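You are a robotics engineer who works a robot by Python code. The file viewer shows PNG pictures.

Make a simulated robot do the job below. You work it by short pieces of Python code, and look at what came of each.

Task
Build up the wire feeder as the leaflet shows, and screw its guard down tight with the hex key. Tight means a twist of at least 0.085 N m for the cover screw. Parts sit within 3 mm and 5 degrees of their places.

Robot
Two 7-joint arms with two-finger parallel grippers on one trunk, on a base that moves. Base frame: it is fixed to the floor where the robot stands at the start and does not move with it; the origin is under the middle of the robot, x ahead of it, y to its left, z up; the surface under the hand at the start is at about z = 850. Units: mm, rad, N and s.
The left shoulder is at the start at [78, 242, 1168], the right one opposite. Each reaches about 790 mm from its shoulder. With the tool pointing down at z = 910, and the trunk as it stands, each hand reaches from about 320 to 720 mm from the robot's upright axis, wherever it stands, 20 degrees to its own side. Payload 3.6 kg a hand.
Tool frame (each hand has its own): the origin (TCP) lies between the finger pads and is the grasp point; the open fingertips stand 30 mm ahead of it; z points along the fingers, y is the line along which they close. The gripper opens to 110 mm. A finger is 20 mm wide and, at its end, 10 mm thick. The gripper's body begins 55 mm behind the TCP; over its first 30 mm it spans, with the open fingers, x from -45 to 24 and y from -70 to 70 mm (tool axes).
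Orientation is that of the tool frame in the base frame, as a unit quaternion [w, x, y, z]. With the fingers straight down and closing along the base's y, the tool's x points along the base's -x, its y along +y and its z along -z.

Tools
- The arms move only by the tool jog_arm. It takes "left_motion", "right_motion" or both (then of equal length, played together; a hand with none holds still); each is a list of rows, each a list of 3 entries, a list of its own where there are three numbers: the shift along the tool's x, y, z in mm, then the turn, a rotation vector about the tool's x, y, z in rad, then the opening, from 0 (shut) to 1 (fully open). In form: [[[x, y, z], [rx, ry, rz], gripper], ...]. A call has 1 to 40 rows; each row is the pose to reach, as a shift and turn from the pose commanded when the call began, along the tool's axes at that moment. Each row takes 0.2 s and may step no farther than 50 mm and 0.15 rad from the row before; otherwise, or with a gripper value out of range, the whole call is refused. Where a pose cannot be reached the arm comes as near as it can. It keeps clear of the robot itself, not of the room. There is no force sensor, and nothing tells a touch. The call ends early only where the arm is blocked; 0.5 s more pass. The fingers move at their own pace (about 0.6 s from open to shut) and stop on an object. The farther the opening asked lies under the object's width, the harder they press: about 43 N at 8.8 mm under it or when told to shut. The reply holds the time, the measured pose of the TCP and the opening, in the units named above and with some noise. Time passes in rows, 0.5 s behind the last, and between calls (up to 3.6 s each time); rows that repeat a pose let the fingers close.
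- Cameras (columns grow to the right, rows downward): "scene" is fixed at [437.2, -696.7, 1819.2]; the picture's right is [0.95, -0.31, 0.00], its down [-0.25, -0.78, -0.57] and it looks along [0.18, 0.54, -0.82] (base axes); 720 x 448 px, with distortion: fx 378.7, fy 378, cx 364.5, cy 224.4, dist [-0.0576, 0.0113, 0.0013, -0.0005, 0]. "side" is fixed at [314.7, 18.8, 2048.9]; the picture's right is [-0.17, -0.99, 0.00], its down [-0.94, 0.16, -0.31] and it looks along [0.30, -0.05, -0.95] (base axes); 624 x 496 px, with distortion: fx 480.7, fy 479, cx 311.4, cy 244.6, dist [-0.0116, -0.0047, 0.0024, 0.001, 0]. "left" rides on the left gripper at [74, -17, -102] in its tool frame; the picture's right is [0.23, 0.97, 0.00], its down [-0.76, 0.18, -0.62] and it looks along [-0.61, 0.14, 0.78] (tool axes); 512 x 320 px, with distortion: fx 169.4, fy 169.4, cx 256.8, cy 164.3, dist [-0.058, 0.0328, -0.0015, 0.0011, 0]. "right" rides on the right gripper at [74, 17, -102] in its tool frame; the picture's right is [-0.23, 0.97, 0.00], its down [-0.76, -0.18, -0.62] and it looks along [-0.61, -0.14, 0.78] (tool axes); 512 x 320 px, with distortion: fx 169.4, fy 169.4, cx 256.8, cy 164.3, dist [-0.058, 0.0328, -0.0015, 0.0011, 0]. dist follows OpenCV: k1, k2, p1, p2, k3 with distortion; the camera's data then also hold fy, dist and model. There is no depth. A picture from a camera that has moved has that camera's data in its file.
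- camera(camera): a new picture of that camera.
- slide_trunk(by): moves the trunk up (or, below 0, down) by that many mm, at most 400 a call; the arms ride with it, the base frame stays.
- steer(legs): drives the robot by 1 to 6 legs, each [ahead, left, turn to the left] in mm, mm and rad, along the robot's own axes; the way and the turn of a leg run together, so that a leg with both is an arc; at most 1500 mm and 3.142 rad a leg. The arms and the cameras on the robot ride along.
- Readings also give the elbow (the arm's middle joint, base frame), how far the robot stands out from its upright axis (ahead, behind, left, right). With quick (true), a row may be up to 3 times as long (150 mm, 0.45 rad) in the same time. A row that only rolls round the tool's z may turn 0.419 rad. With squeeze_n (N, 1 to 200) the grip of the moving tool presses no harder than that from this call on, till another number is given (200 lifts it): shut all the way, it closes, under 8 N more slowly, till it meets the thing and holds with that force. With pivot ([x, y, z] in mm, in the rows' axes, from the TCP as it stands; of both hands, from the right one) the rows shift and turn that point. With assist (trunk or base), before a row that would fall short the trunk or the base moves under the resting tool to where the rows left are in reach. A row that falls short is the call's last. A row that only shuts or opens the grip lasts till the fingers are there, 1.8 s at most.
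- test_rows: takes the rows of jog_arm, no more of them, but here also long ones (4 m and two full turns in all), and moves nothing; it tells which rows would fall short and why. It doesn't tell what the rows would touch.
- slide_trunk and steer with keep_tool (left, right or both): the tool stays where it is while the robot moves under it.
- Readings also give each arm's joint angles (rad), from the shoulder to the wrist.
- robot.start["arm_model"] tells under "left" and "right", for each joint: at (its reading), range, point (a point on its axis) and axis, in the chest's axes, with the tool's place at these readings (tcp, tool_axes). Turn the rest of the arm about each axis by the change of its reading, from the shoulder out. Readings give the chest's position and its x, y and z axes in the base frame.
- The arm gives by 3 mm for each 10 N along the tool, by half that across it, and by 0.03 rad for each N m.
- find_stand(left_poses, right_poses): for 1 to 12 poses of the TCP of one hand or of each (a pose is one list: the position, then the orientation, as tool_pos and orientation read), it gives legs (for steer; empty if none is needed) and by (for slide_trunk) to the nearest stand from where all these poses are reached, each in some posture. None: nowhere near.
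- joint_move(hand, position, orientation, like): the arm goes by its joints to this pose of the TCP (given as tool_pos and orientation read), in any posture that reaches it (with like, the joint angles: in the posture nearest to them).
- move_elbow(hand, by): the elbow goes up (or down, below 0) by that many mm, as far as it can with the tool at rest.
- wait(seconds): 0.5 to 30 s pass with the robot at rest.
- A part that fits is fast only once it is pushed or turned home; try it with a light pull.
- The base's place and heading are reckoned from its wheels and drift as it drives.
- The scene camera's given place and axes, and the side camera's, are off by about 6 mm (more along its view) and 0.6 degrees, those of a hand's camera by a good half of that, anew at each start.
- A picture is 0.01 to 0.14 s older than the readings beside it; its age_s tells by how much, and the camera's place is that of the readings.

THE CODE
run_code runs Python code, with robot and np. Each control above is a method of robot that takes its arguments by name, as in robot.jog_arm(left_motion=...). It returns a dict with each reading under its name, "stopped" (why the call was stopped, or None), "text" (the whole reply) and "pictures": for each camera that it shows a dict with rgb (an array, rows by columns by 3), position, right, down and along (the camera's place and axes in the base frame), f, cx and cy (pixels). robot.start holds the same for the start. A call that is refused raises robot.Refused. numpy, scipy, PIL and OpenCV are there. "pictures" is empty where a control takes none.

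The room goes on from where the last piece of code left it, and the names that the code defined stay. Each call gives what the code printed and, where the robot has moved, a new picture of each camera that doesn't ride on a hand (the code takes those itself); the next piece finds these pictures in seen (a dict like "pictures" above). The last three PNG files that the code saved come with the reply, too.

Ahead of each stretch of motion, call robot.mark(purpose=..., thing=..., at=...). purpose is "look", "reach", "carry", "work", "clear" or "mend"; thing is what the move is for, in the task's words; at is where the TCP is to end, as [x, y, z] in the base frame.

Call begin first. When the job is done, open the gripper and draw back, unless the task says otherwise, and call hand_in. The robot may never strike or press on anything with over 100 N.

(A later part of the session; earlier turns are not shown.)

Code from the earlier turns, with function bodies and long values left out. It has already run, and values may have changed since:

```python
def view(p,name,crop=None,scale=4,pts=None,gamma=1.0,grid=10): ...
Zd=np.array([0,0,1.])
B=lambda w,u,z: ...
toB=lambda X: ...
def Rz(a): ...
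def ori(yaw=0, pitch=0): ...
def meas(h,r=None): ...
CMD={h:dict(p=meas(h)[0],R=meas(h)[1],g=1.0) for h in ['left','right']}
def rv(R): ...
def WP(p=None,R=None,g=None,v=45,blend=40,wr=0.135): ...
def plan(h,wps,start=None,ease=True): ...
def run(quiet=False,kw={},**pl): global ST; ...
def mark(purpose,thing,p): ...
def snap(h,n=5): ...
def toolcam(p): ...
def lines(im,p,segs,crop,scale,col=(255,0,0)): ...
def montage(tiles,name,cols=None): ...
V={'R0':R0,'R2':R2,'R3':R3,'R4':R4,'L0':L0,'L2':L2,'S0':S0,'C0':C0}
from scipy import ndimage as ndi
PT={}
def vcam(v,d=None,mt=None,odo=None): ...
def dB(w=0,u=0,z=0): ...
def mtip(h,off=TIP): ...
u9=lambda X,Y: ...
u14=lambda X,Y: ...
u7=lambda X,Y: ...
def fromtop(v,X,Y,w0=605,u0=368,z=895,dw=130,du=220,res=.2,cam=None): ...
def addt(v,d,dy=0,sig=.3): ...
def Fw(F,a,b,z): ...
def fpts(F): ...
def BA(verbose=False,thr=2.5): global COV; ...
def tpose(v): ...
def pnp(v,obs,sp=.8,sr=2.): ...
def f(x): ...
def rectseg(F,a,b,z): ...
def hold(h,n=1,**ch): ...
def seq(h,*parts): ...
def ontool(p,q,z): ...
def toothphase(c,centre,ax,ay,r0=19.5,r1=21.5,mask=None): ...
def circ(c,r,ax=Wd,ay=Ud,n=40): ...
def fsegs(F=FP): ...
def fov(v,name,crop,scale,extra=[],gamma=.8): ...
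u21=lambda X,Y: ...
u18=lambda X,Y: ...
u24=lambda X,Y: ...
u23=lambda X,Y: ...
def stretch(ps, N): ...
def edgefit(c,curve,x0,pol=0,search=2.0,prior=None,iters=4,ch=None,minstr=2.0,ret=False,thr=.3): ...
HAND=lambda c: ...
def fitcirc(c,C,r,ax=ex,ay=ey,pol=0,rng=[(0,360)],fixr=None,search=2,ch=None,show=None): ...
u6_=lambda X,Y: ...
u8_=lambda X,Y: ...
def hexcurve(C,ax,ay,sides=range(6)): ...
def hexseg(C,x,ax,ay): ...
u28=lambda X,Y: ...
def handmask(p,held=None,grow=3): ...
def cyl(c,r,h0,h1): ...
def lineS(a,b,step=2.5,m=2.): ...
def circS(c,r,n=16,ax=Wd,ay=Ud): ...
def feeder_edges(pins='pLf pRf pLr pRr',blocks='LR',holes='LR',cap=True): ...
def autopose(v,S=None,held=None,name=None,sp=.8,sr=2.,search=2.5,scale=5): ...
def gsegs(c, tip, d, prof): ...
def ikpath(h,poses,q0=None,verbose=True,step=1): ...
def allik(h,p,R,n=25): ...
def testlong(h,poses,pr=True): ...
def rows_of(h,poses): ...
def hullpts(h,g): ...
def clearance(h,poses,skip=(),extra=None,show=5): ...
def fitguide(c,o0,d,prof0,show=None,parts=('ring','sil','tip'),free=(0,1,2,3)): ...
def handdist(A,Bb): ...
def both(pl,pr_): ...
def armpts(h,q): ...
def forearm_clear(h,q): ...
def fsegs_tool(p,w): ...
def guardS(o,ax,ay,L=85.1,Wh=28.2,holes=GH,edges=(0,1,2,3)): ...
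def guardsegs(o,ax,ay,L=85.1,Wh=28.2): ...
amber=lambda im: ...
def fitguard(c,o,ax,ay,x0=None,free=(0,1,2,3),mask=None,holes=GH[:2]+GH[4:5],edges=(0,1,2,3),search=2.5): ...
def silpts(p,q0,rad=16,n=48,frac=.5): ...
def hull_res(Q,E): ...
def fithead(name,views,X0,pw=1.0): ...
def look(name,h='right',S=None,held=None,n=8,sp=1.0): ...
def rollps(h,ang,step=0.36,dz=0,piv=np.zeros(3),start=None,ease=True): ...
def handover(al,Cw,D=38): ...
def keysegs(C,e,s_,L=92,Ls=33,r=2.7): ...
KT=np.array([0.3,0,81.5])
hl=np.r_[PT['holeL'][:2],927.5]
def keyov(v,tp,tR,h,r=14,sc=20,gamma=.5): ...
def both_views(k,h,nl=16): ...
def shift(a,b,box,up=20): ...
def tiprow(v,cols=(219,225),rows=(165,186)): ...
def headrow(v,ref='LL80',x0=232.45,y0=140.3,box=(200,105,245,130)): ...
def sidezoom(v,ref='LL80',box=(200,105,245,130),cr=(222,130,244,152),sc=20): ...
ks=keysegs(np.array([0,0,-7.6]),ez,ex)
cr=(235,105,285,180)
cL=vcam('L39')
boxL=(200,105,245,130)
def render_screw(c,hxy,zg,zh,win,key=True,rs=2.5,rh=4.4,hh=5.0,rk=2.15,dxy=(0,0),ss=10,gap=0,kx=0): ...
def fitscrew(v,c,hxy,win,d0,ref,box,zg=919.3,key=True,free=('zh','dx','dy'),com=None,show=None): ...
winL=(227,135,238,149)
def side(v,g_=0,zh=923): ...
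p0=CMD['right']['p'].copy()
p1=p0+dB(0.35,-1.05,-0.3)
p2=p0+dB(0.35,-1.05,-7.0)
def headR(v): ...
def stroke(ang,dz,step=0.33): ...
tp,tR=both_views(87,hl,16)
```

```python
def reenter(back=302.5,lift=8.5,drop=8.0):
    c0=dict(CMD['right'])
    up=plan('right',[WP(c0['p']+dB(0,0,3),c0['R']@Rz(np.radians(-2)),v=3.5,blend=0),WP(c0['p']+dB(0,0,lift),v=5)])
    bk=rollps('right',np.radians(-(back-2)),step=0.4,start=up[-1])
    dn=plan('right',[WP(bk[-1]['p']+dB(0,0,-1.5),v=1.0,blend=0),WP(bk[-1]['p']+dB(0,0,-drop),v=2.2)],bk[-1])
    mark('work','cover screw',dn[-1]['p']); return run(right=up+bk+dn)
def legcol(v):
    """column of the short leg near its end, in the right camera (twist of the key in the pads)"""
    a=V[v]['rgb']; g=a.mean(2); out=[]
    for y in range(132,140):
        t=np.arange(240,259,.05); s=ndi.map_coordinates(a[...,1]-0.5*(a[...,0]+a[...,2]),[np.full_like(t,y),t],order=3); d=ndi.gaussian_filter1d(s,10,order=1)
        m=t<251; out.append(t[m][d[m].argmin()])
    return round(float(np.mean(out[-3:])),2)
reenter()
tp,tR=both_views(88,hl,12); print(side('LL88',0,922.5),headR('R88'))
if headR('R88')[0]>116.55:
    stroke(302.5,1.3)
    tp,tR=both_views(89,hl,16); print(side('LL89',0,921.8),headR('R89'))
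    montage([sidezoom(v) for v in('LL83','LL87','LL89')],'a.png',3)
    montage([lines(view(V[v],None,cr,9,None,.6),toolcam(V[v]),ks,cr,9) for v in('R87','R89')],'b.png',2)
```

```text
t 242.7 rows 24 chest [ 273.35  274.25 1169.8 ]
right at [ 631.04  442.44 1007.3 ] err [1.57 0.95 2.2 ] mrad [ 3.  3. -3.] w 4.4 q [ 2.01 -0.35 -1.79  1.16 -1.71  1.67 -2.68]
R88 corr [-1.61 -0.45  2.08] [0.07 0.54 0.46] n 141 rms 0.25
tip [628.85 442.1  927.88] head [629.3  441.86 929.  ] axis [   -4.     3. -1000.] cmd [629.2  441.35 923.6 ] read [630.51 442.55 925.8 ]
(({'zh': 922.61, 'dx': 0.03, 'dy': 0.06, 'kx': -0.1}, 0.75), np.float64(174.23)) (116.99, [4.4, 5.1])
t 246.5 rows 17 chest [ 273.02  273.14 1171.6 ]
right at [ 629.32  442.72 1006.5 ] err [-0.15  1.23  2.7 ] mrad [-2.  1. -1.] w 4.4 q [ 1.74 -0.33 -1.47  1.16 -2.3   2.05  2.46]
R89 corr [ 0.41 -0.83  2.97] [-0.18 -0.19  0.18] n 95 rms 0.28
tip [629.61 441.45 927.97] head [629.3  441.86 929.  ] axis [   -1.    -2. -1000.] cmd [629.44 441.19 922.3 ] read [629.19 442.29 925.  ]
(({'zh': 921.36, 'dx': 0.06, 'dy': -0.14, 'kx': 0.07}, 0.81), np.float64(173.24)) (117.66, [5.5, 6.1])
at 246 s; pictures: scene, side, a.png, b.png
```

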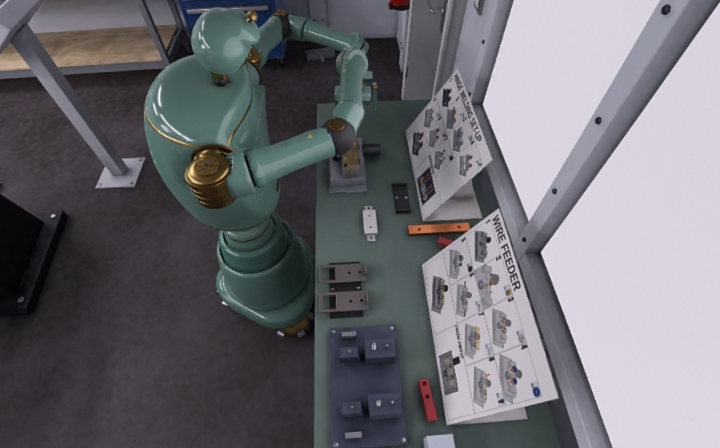

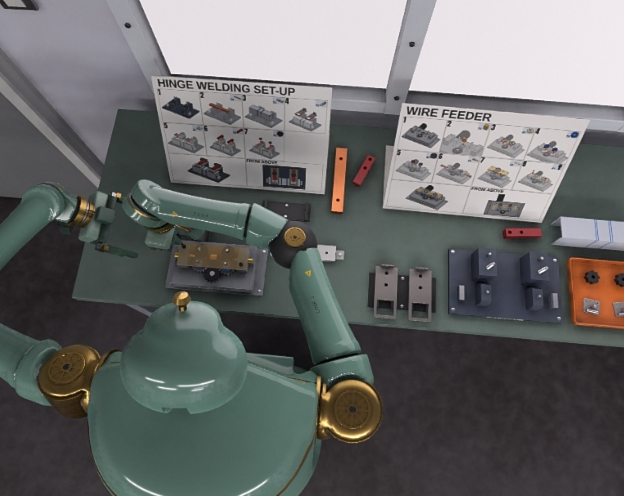

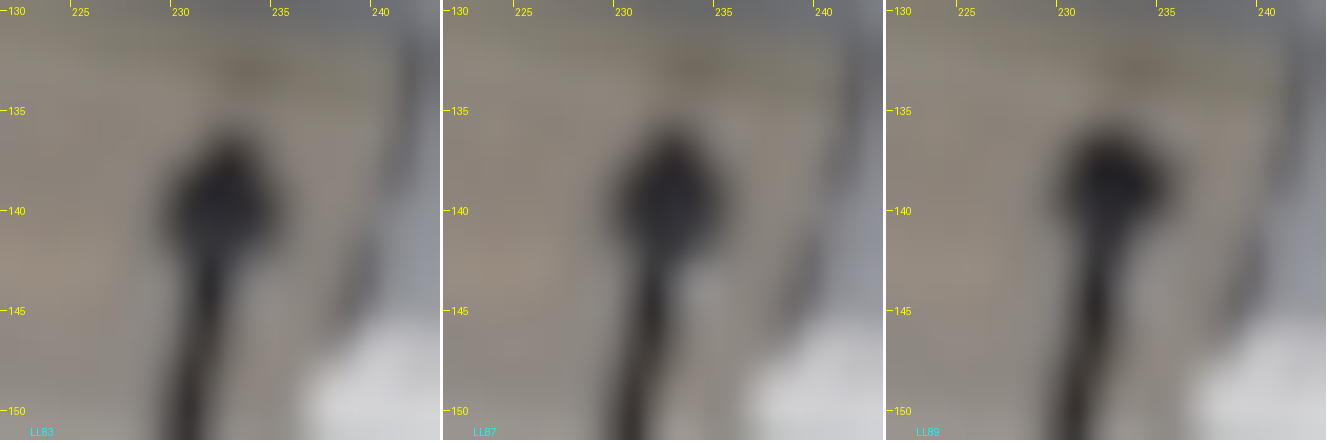

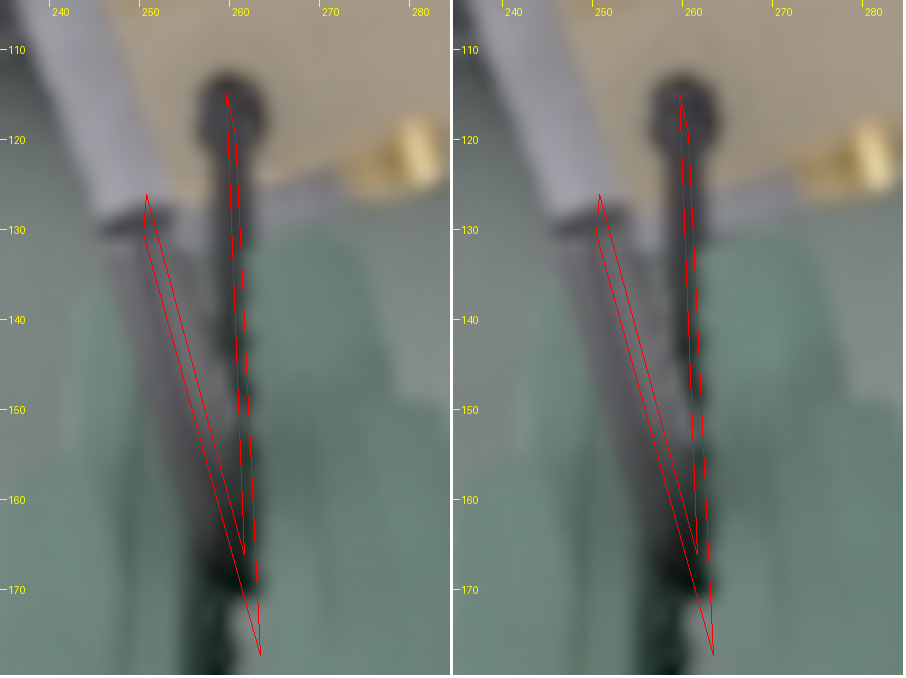

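```python
def twist(v):
    a=V[v]['rgb']; gn=(a[...,1]-0.5*(a[...,0]+a[...,2]))/(a.mean(2)+20); out=[]
    for y in range(139,153):
        xc=247.4+(y-139)*0.27; t=np.arange(xc-3.2,xc+3.2,.05); s=ndi.map_coordinates(gn,[np.full_like(t,y),t],order=3); d=ndi.gaussian_filter1d(s,10,order=1)
        w=np.clip(-d-0.3*(-d).max(),0,None); out.append((w*t).sum()/w.sum()-xc)
    g=a.mean(2); o2=[]
    for y in range(139,153):
        xc=247.4+(y-139)*0.27; t=np.arange(xc-3.2,xc+3.2,.05); s=ndi.map_coordinates(a[...,1],[np.full_like(t,y),t],order=3); d=ndi.gaussian_filter1d(s,10,order=1)
        w=np.clip(-d-0.3*(-d).max(),0,None); o2.append((w*t).sum()/max(w.sum(),1e-9)-xc)
    return round(float(np.median(out)),2),round(float(np.median(o2)),2),V[v]['width']
for k in range(77,90): print(k,twist('R%d'%k))
```

```text
77 (1.22, 0.73, 4.4)
78 (0.14, -1.88, 4.4)
79 (0.19, -1.85, 4.4)
80 (0.17, -1.66, 4.4)
81 (0.9, 0.71, 4.4)
82 (1.11, 0.81, 4.4)
83 (0.64, 0.45, 4.4)
84 (0.01, -1.84, 4.4)
85 (0.08, -1.6, 4.4)
86 (0.12, -1.74, 4.4)
87 (0.64, 0.27, 4.4)
88 (0.12, -1.59, 4.4)
89 (0.64, 0.43, 4.4)
at 246 s; pictures: none, as the robot has not moved
```

```python
ang={'LL79':0,'LL80':0,'LL81':60,'LL82':180,'LL83':300,'LL84':300,'LL85':300,'LL86':300,'LL87':600,'LL88':600,'LL89':900}
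for rs in(2.5,2.75,3.0):
    out=[]
    for v,a_ in ang.items():
        g_=2 if v in('LL79','LL84','LL85') else 0
        r,e=fitscrew(v,cL,PT['holeL'][:2],winL,(-0.92,0.0),'LL80',boxL,free=('zh','dx','dy','kx'),com=dict(zh=924-a_/360,gap=g_,rk=2.45,rs=rs))
        out.append((r['zh']-919.3+a_/360-2.5,r['dy'],e))
    out=np.array(out); print(rs,out[:,0].round(1),'mean gap now %.2f'%out[:,0].mean(),'dy',out[:,1].mean().round(2),'err',out[:,2].mean().round(3))
```

```text
2.5 [2.4 2.3 2.2 2.2 2.1 2.3 2.2 2.3 2.6 2.5 2. ] mean gap now 2.28 dy -0.14 err 0.79
2.75 [2.3 2.2 2.1 2.1 2.  2.1 2.1 2.2 2.5 2.4 1.9] mean gap now 2.18 dy -0.03 err 0.794
3.0 [2.2 2.1 2.  2.  1.9 2.  2.  2.  2.4 2.3 1.8] mean gap now 2.05 dy 0.08 err 0.801
at 246 s; pictures: none, as the robot has not moved
```

```python
reenter(drop=8.2)
tp,tR=both_views(90,hl,12); print(side('LL90',0,921.5),headR('R90'),twist('R90'))
if headR('R90')[0]>116.55:
    stroke(302.5,1.15)
    tp,tR=both_views(91,hl,20); print(side('LL91',0,920.8),headR('R91'),twist('R91'))
    montage([sidezoom(v) for v in('LL87','LL89','LL91')],'a.png',3)
    montage([lines(view(V[v],None,cr,9,None,.6),toolcam(V[v]),ks,cr,9) for v in('R89','R91')],'b.png',2)
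```

```text
t 251.3 rows 24 chest [ 275.76  273.33 1165.5 ]
right at [ 629.39  442.43 1006.5 ] err [-0.07  0.94  2.4 ] mrad [-2. -1. -3.] w 4.4 q [ 2.03 -0.35 -1.78  1.18 -1.71  1.68 -2.68]
R90 corr [-0.29 -0.12  1.07] [-0.06  0.69 -0.24] n 143 rms 0.24
tip [628.84 442.01 926.07] head [629.3  441.86 929.  ] axis [    0.    -2. -1000.] cmd [629.2  441.35 922.6 ] read [629.18 442.14 925.  ]
(({'zh': 921.5, 'dx': -0.04, 'dy': -0.06, 'kx': -0.17}, 0.76), np.float64(173.53)) (117.27, [4.5, 5.1]) (0.05, -1.72, 4.4)
t 255.1 rows 17 chest [ 275.33  273.01 1162.9 ]
right at [ 629.54  442.67 1007.3 ] err [0.07 1.18 4.35] mrad [3. 3. 2.] w 4.4 q [ 1.82 -0.33 -1.54  1.17 -2.15  1.96  2.51]
R91 corr [ 0.14 -1.23  0.71] [-0.47 -0.05  3.53] n 95 rms 0.29
tip [629.4  441.31 926.51] head [629.3  441.86 929.  ] axis [   -3.     2. -1000.] cmd [629.44 441.19 921.45] read [629.26 442.58 925.8 ]
(({'zh': 920.94, 'dx': 0.16, 'dy': -0.01, 'kx': -0.02}, 0.66), np.float64(172.63)) (117.69, [5.7, 6.1]) (0.62, 0.47, 4.4)
at 255 s; pictures: scene, side, a.png, b.png
```

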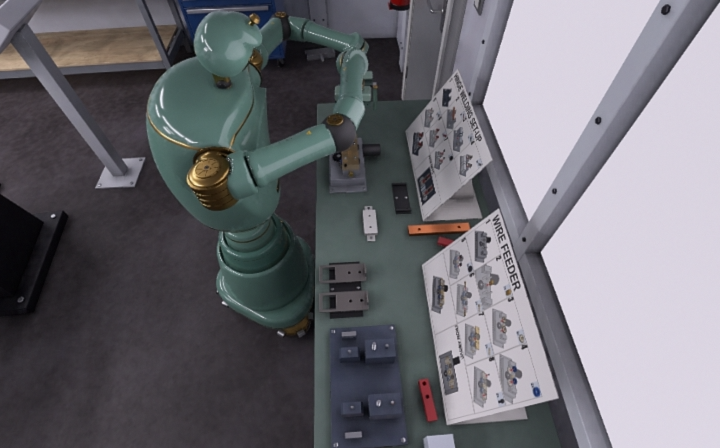

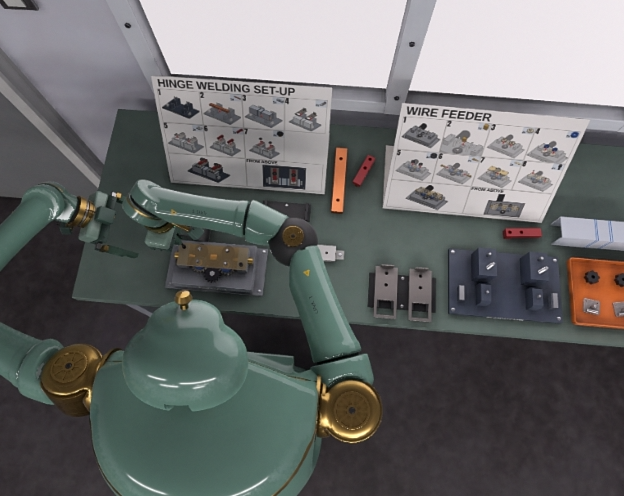

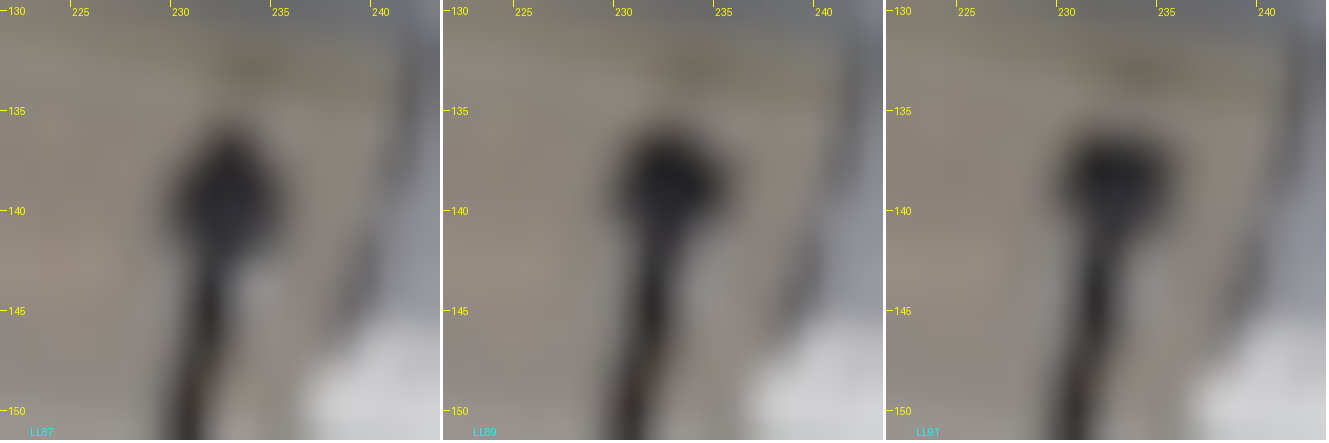

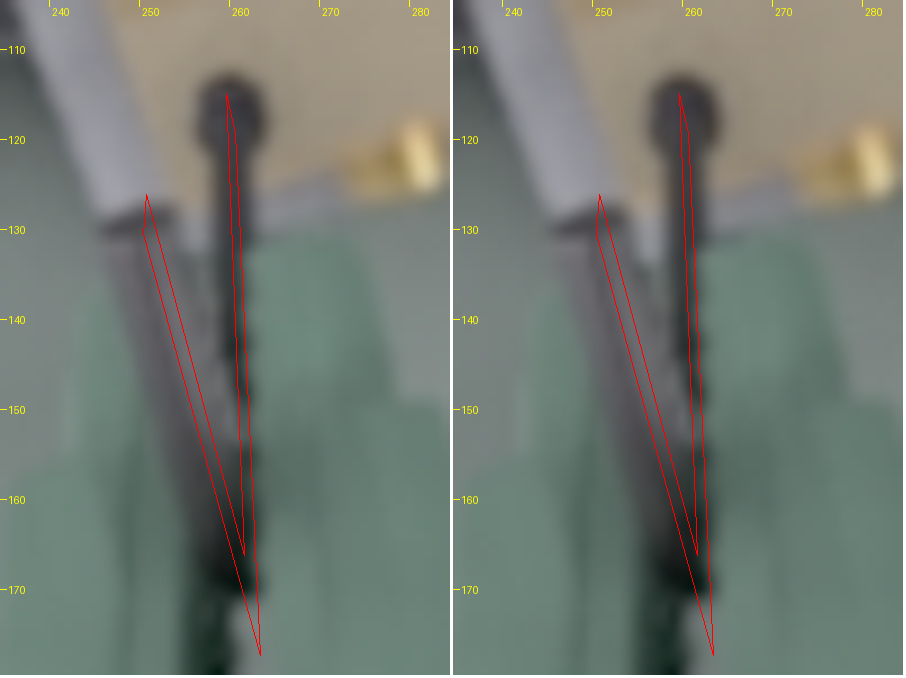

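```python
reenter(drop=7.6)
tp,tR=both_views(92,hl,12); print(side('LL92',0,920.8),headR('R92'),twist('R92'))
if headR('R92')[0]>116.55:
    stroke(152.5,0.6); ROLL=150
    V['R93']=snap('right',6); print(headR('R93'),twist('R93'))
    ps=rollps('right',np.radians(20),step=0.2,dz=0.05,ease=False); run(right=ps,kw={'squeeze_n':20}); ROLL=170
    tp,tR=both_views(94,hl,20); print(side('LL94',0,920.3),headR('R94'),twist('R94'))
    montage([sidezoom(v) for v in('LL89','LL91','LL94')],'a.png',3)
    montage([lines(view(V[v],None,cr,9,None,.6),toolcam(V[v]),ks,cr,9) for v in('R82','R93','R94')],'b.png',3)
```

```text
t 260.0 rows 24 chest [ 276.49  273.31 1159.7 ]
right at [ 629.8   442.43 1007.3 ] err [0.34 0.94 3.45] mrad [ 4.  1. -5.] w 4.4 q [ 2.05 -0.35 -1.8   1.18 -1.66  1.66 -2.68]
R92 corr [-0.6  -0.51  0.31] [-0.58  0.66  1.24] n 143 rms 0.25
tip [628.77 442.04 926.11] head [629.3  441.86 929.  ] axis [   -2.     3. -1000.] cmd [629.2  441.35 922.35] read [629.42 442.6  925.8 ]
(({'zh': 920.94, 'dx': 0.05, 'dy': -0.17, 'kx': -0.03}, 0.72), np.float64(172.79)) (117.34, [4.9, 5.2]) (0.12, -1.66, 4.4)
t 262.5 rows 10 chest [ 278.77  273.28 1158.1 ]
right at [ 629.54  442.26 1006.9 ] err [0.07 0.77 3.65] mrad [-3.  8. -3.] w 4.4 q [ 2.02 -0.34 -1.75  1.17 -1.75  1.72 -0.03]
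(117.61, [6.2, 5.0]) (0.6, 0.15, 4.4)
t 263.3 rows 2 chest [ 278.65  272.94 1158.1 ]
right at [ 629.66  442.6  1006.8 ] err [0.19 1.11 3.6 ] mrad [-6.  8. -4.] w 4.6 q [ 2.01 -0.34 -1.74  1.17 -1.76  1.74  0.32]
R94 corr [ 0.03 -0.36 -1.37] [ 0.37  0.14 -0.11] n 69 rms 0.68
tip [629.25 441.95 923.93] head [629.3  441.86 929.  ] axis [   -8.    -6. -1000.] cmd [629.71 441.66 921.7 ] read [629.23 442.28 925.3 ]
(({'zh': 920.72, 'dx': 0.32, 'dy': -0.24, 'kx': -0.25}, 0.82), np.float64(172.35)) (117.92, [6.0, 5.4]) (0.48, -0.82, 4.6)
at 263 s; pictures: scene, side, a.png, b.png
```

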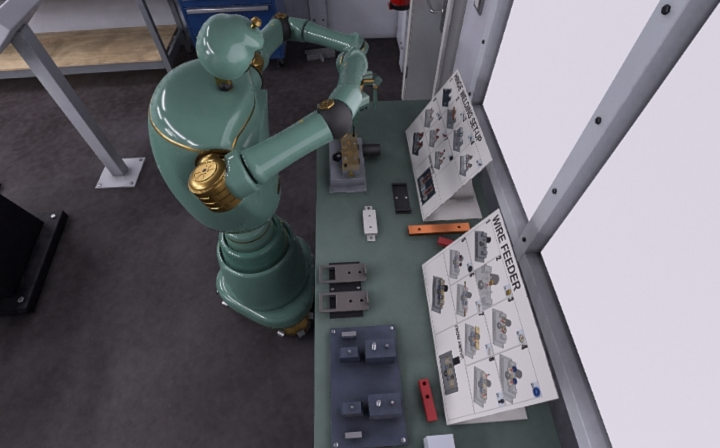

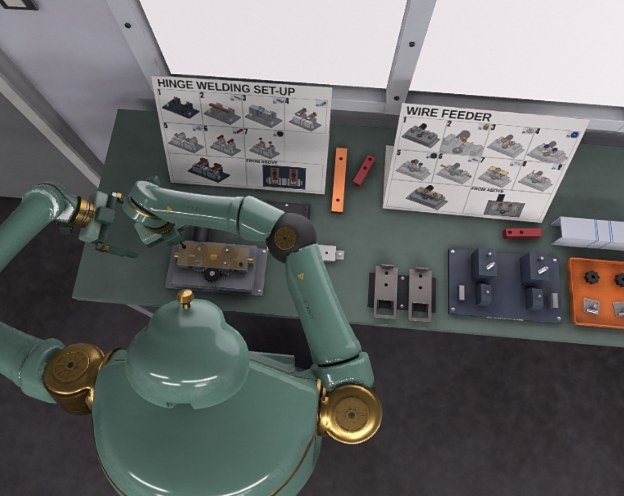

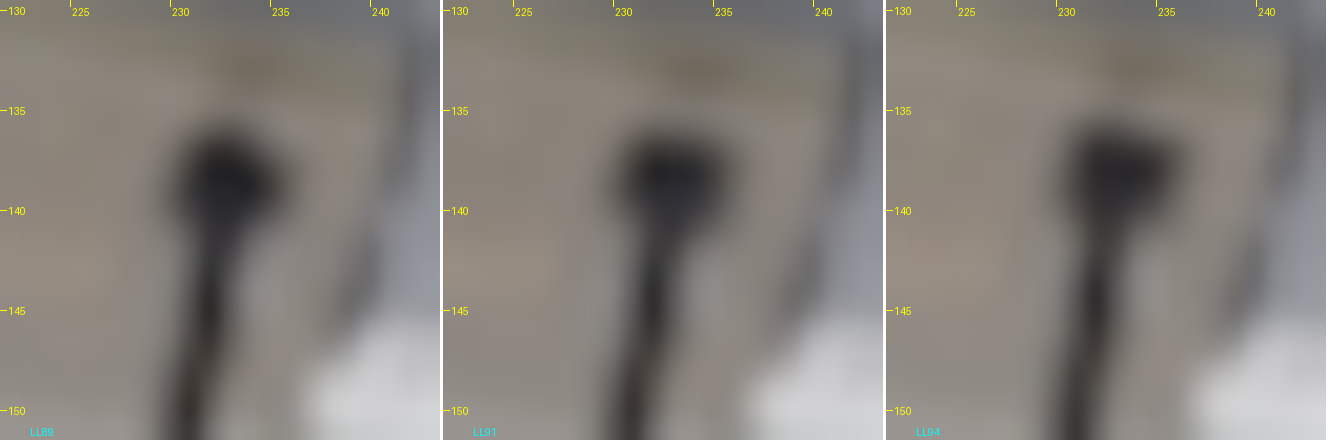

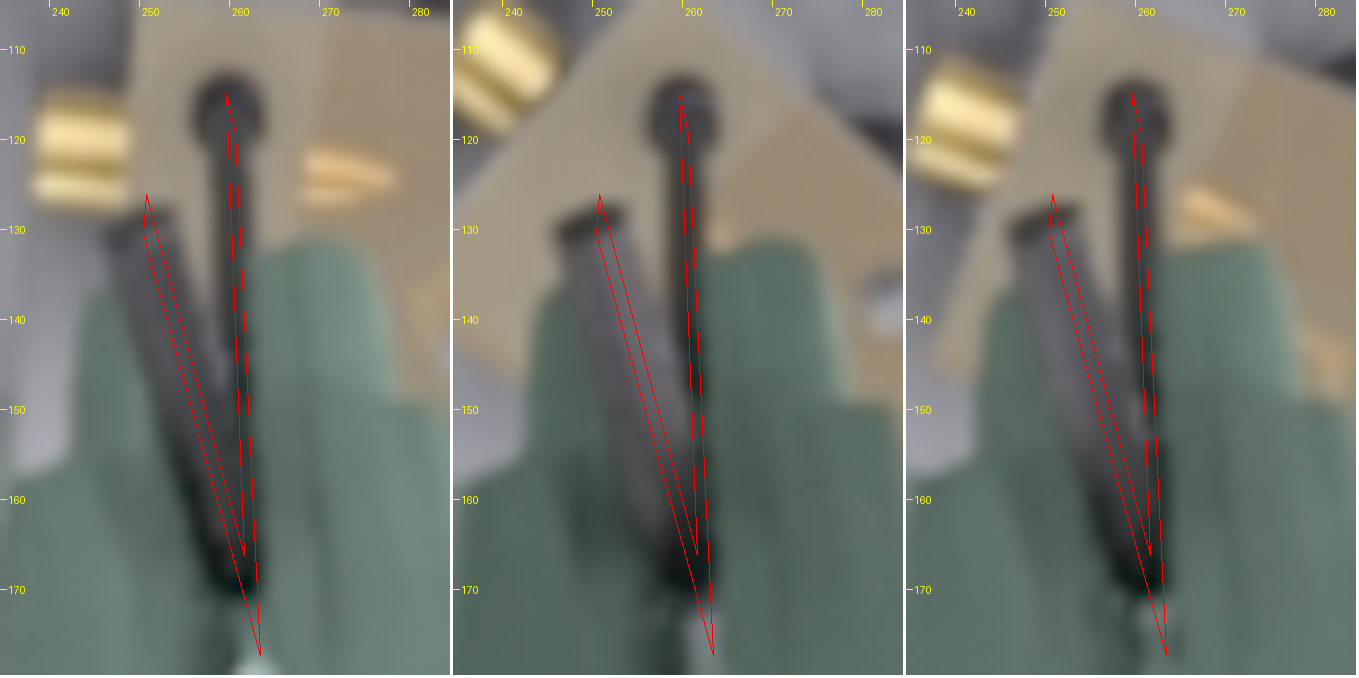

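```python
def feel(upto,step=22,tag='F'):
    global ROLL
    while ROLL<upto-0.5:
        s=min(step,upto-ROLL); ps=rollps('right',np.radians(s),step=0.2,dz=s/360,ease=False); r=run(right=ps,quiet=True); ROLL+=s
        v='%s%d'%(tag,ROLL); V[v]=snap('right',5); tw=twist(v); p,R=meas('right')
        print(ROLL,tw,headR(v)[0],np.round(toB(rv(R@CMD['right']['R'].T))*1000),toB(p-CMD['right']['p']))
        if tw[0]<-0.7 or tw[2]>4.95 or r['stopped'] or headR(v)[0]<116.9: return v,True
    return v,False
mark('work','cover screw',CMD['right']['p'])
v,hit=feel(300,tag='F5_')
V['LL95']=snap('left',20); print(side('LL95',0,920.2))
montage([sidezoom(v_) for v_ in('LL91','LL94','LL95')],'a.png',3)
montage([lines(view(V[v_],None,cr,9,None,.6),toolcam(V[v_]),ks,cr,9) for v_ in('R91','R94',v)],'b.png',3)
```

```text
192 (1.23, 0.83, 4.6) 118.15 [-0.  2.  2.] [-0.15  0.82  2.76]
214 (2.02, 0.85, 4.6) 118.13 [-4.  6. -1.] [0.19 1.11 2.82]
236 (1.97, 0.79, 4.6) 118.05 [-5. -3. -3.] [-0.58  0.91  2.78]
258 (1.65, 0.69, 4.6) 118.14 [ 1. -3.  1.] [-0.58  0.5   2.74]
280 (1.16, 0.55, 4.6) 118.23 [-4.  0. -3.] [-0.39  0.96  2.81]
300 (0.59, 0.41, 4.6) 118.2 [-2.  1. -4.] [-0.37  0.86  2.76]
(({'zh': 920.44, 'dx': 0.3, 'dy': -0.59, 'kx': 0.05}, 1.1), np.float64(172.05))
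at 268 s; pictures: scene, side, a.png, b.png
```

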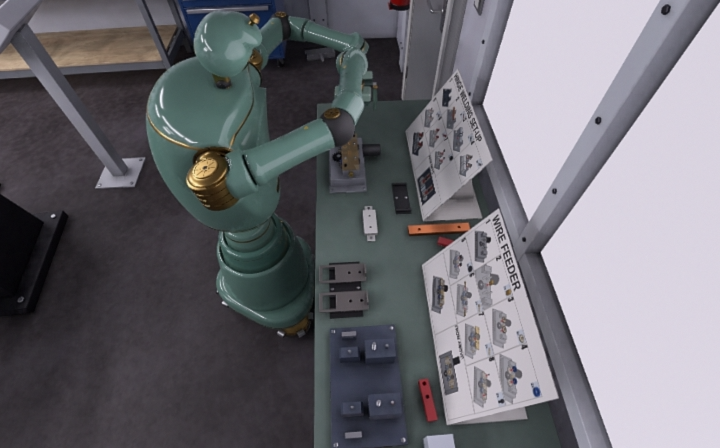

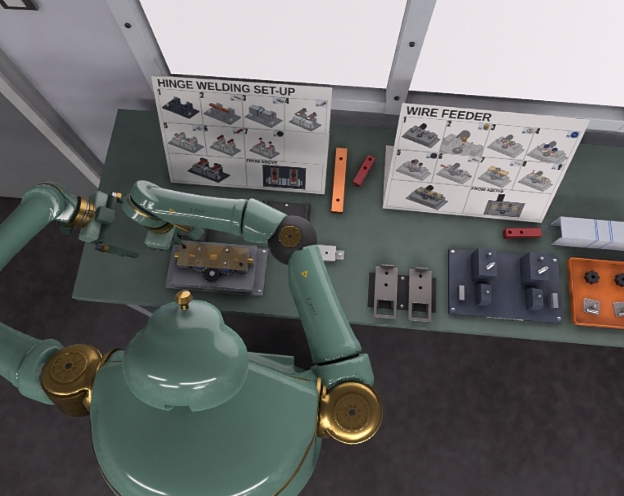

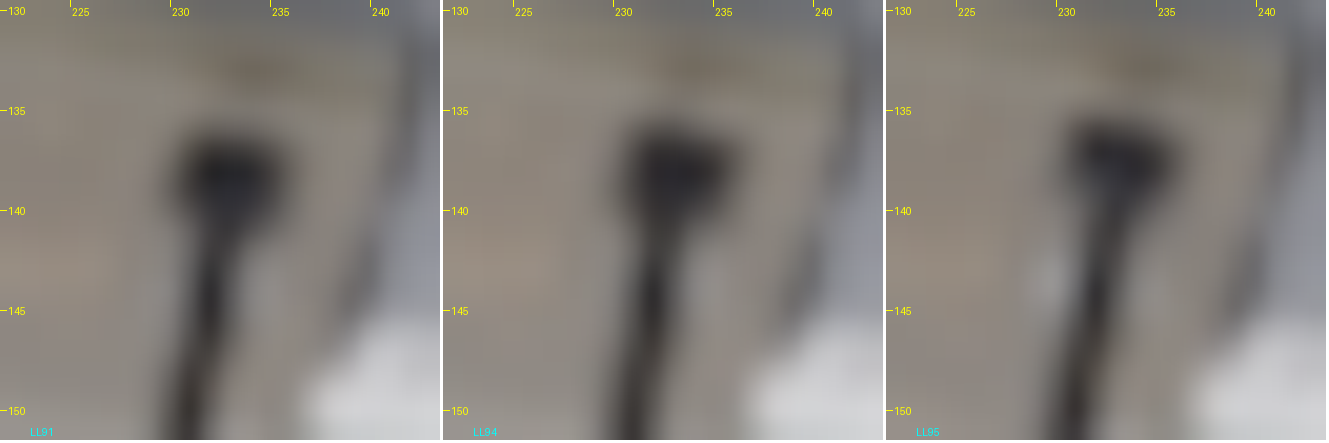

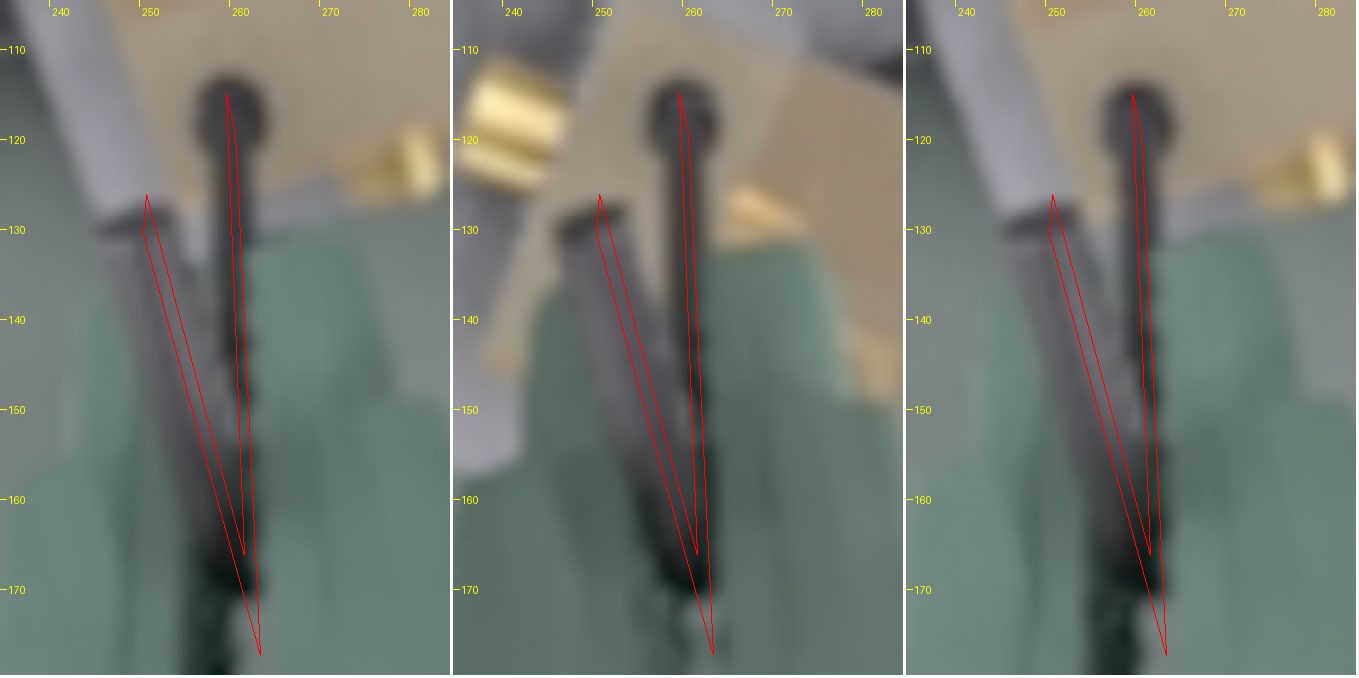

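```python
reenter(drop=7.9); ROLL=-2.5
tp,tR=both_views(96,hl,12); print(side('LL96',0,920.2),headR('R96'),twist('R96'))
if headR('R96')[0]>116.9:
    ROLL=-2
    v,hit=feel(196,step=22,tag='F6_')
    V['LL97']=snap('left',20); print(side('LL97',0,920.0))
    montage([sidezoom(v_) for v_ in('LL95','LL96','LL97')],'a.png',3)
    montage([lines(view(V[v_],None,cr,9,None,.6),toolcam(V[v_]),ks,cr,9) for v_ in('R96',v)],'b.png',2)
```

```text
t 272.8 rows 24 chest [ 276.37  272.97 1157.3 ]
right at [ 629.37  442.11 1005.6 ] err [-0.1   0.62  2.16] mrad [-0.  6. -7.] w 4.6 q [ 2.07 -0.35 -1.81  1.18 -1.64  1.65 -2.67]
R96 corr [-0.36 -0.21  0.93] [-0.54  0.05  2.  ] n 135 rms 0.26
tip [628.23 441.7  925.03] head [629.3  441.86 929.  ] axis [   -6.    -1. -1000.] cmd [629.2  441.35 921.94] read [628.59 441.95 924.1 ]
(({'zh': 920.81, 'dx': 0.2, 'dy': -0.16, 'kx': -0.39}, 0.92), np.float64(172.53)) (117.87, [4.4, 5.5]) (0.0, -1.94, 4.6)
20 (-0.17, -1.39, 4.6) 117.59 [4. 1. 5.] [-0.58  0.5   2.22]
42 (-0.27, -0.2, 4.6) 117.71 [0. 4. 6.] [-0.39  0.96  2.28]
64 (-0.29, -0.46, 4.6) 117.81 [5. 5. 5.] [-0.1   0.62  2.24]
86 (-0.65, -1.13, 4.7) 117.96 [4. 0. 8.] [0.03 0.55 2.31]
108 (-0.68, -1.8, 4.9) 117.81 [ 4. -1.  9.] [-0.34  0.36  2.37]
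130 (-1.92, 2.03, 5.6) 118.56 [ 6. -8.  6.] [-0.02  0.75  2.33]
(({'zh': 920.46, 'dx': 0.17, 'dy': -0.47, 'kx': -0.28}, 0.89), np.float64(171.89))
at 278 s; pictures: scene, side, a.png, b.png
```

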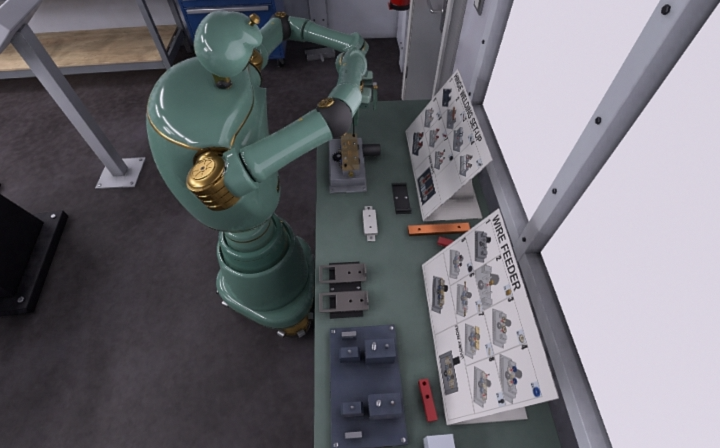

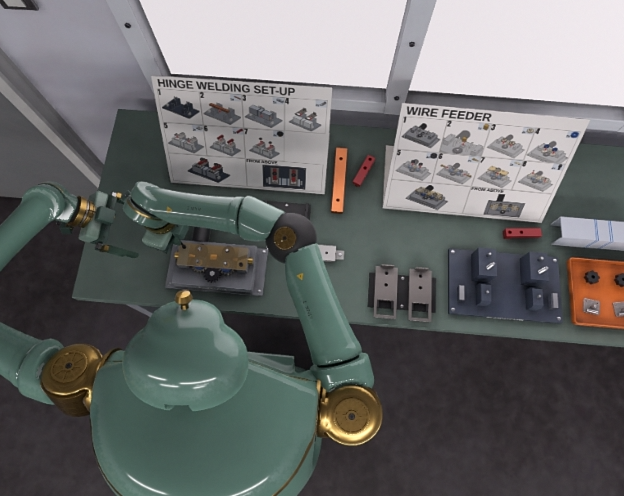

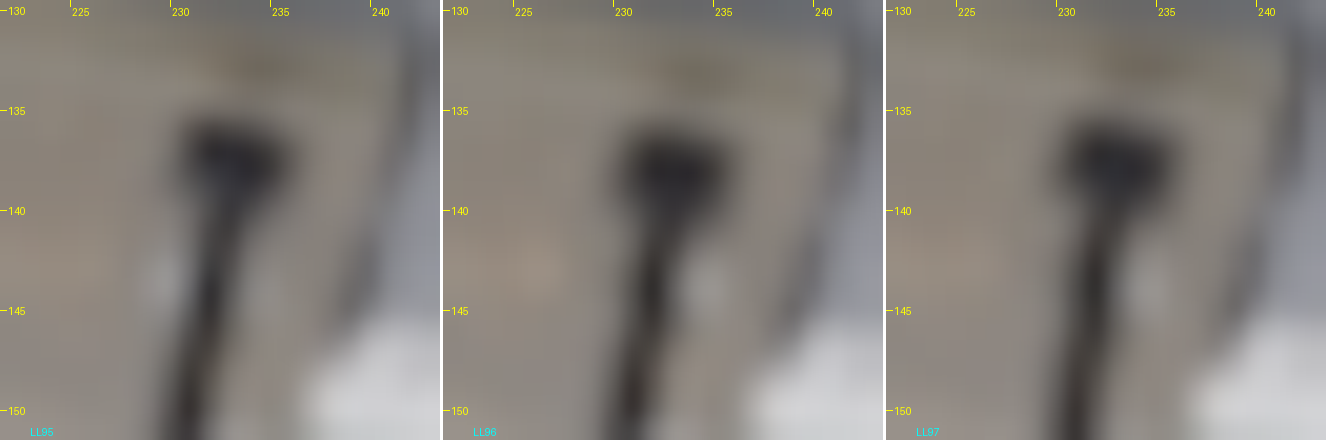

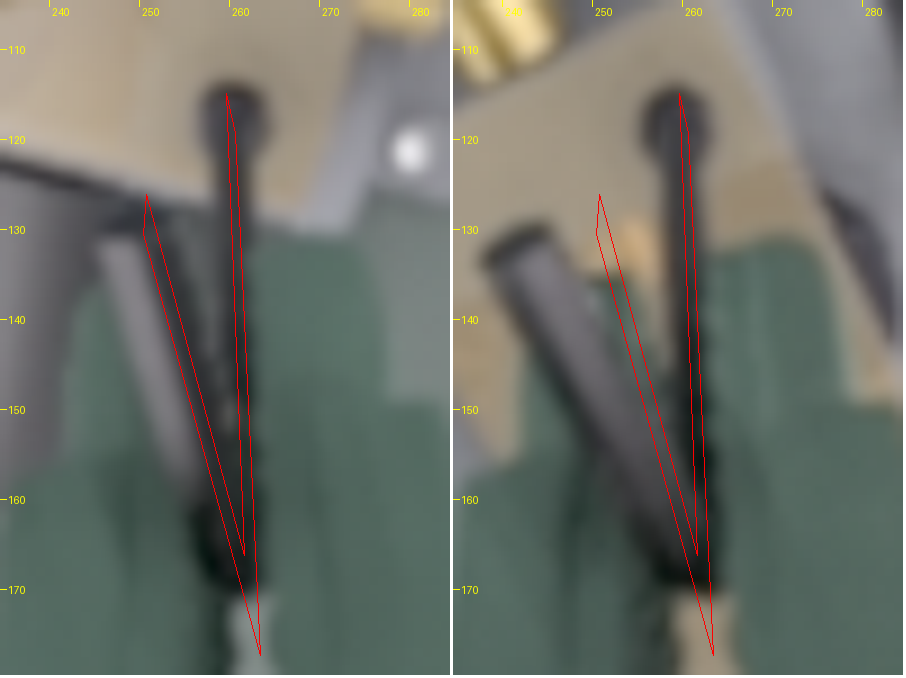

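```python
mark('work','cover screw',CMD['right']['p'])
run(right=hold('right',1),kw={'squeeze_n':200})
V['R98']=snap('right',8); print(twist('R98'),headR('R98'))
montage([lines(view(V[v_],None,cr,9,None,.6),toolcam(V[v_]),ks,cr,9) for v_ in('F6_86','F6_108','F6_130','R98')],'b.png',4)
```

```text
t 278.2 rows 1 chest [ 276.52  272.39 1163.5 ]
right at [ 629.51  442.36 1005.5 ] err [0.05 0.87 2.43] mrad [-1. -4.  6.] w 5.0 q [ 2.   -0.34 -1.76  1.18 -1.76  1.71 -0.38]
(-2.0, 2.07, 5.0) (118.19, [6.7, 3.0])
at 278 s; pictures: scene, side, b.png
```

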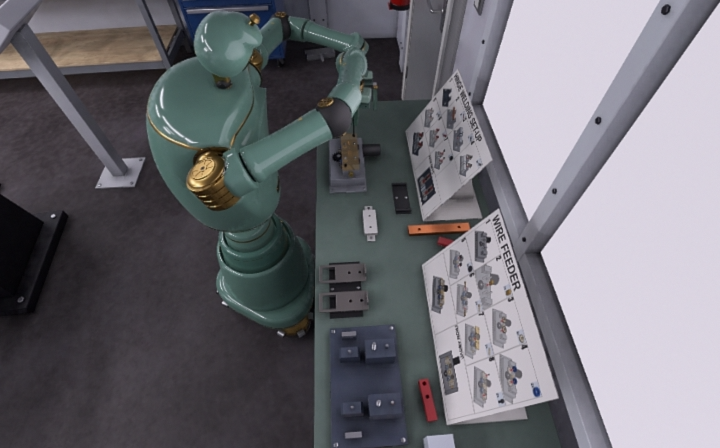

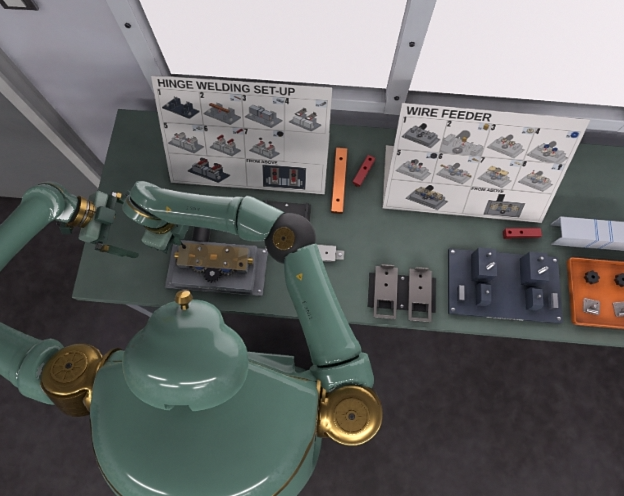

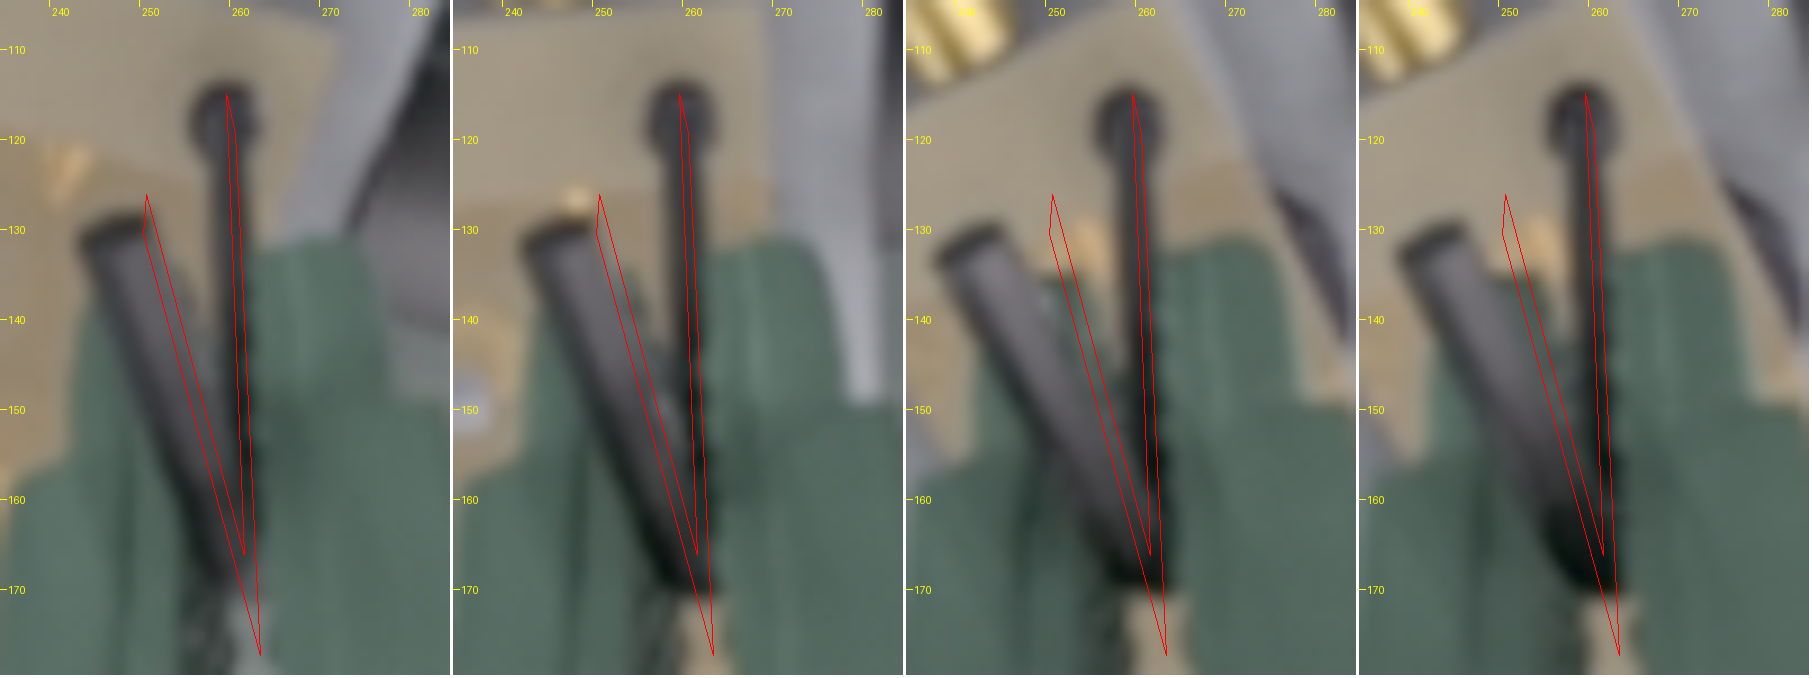

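```python
c0=dict(CMD['right']); hr=np.r_[PT['holeR'][:2],929.0]
Rs2=ori(42); ph=hr+dB(0,-0.4,4.0)-Rs2@KT
rel=plan('right',[WP(c0['p']+dB(0,0,1.5),c0['R']@Rz(np.radians(-7.5)),v=1.5,wr=.07,blend=0),WP(c0['p']+dB(0,0,9),v=4.5)])
rr=plan('right',[WP(c0['p']+dB(-2,-12,28),ori(-80),v=12,blend=10,wr=.146),WP(ph+dB(3,14,18),ori(28),v=20,blend=10,wr=.146),WP(ph,Rs2,v=6,wr=.146)],rel[-1])
pw2=B(622,425,972)
ll=hold('left',7)+plan('left',[WP(pw2,v=13)])
print(len(rel),len(rr),len(ll),handdist(ll,rr)); clearance('left',ll); clearance('right',rr); ikpath('right',rr); ikpath('left',ll)
print([tuple(np.round(toB(q['p']+q['R']@KT)).astype(int).tolist()) for q in rr[::2]])
t=robot.test_rows(**both(hold('left',len(rel))+ll,rel+rr))['text']; print(t)
if t.startswith('every') and handdist(ll,rr).min()>40:
    mark('clear','cover screw',rel[-1]['p']); run(right=rel)
    V['R99']=snap('right',8); V['LL99']=snap('left',16); print(twist('R99'))
    mark('reach','cover screw',ph-8*Zd); run(left=ll,right=rr)
    tp,tR=both_views(100,hr,20)
    montage([sidezoom('LL99'),lines(view(V['R99'],None,cr,6,None,.6),toolcam(V['R99']),ks,cr,6)],'c.png',2)
    c=vcam('LL100'); montage([keyov('R100',tp,tR,hr,12,22),keyov('LL100',tp,tR,hr,12,22)],'a.png',2)
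    view(V['LL100'],'b.png',(170,70,300,200),7,None,.7)
```

```text
5 20 19 [ 59.  66.  72.  78.  86.  95. 104. 113. 115. 110. 107. 105. 101.  93.  87.  81.  73.  62.  58.  59.]
clear: [('blkL', 'finger', 28.3, 14), ('pins', 'finger', 30.5, 18), ('rolls', 'finger', 32.1, 16), ('motor', 'finger', 48.5, 15), ('body', 'finger', 51.1, 13)]
clear: [('pins', 'finger', 62.9, 19), ('blkR', 'finger', 69.5, 19), ('blkL', 'finger', 71.5, 0), ('rolls', 'finger', 73.5, 19), ('body', 'finger', 94.0, 19)]
right worst 0.00 end q [ 2.12  0.14 -1.8   1.87 -1.71  1.55 -2.7 ] margin 0.07
left worst 0.00 end q [ 1.37  1.14 -1.32  2.17  2.16 -1.13 -0.38] margin 0.32
[(629, 439, 935), (626, 426, 949), (622, 409, 950), (618, 391, 950), (614, 373, 950), (610, 355, 950), (605, 337, 951), (601, 320, 951), (598, 304, 944), (596, 297, 935)]
every row is in reach
t 279.5 rows 5 chest [ 276.57  272.61 1163.5 ]
right at [ 629.83  442.33 1011.4 ] err [ 0.36  0.85 -0.67] mrad [-2.  1. -2.] w 4.6 q [ 2.02 -0.34 -1.76  1.16 -1.74  1.72 -0.52]
(0.35, -0.79, 4.6)
t 283.7 rows 20 chest [ 274.86  274.02 1162.6 ]
left at [620.56 427.44 973.2 ] err [-1.44  2.44  1.2 ] mrad [-3.  1.  1.] w 109.9 q [ 1.35  1.15 -1.28  2.18  2.16 -1.15 -0.37]
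right at [ 596.89  294.89 1015.9 ] err [ 0.97 -0.49  1.4 ] mrad [-1.  2.  1.] w 4.2 q [ 2.12  0.14 -1.8   1.86 -1.7   1.56 -2.7 ]
R100 corr [-0.28  0.52  0.34] [ 0.   -0.19  0.34] n 115 rms 0.18
tip [596.26 295.14 934.74] head [595.7  295.58 929.  ] axis [   -2.    -1. -1000.] cmd [595.7  295.18 933.  ] read [596.52 294.62 934.4 ]
at 284 s; pictures: scene, side, c.png, a.png, b.png
```

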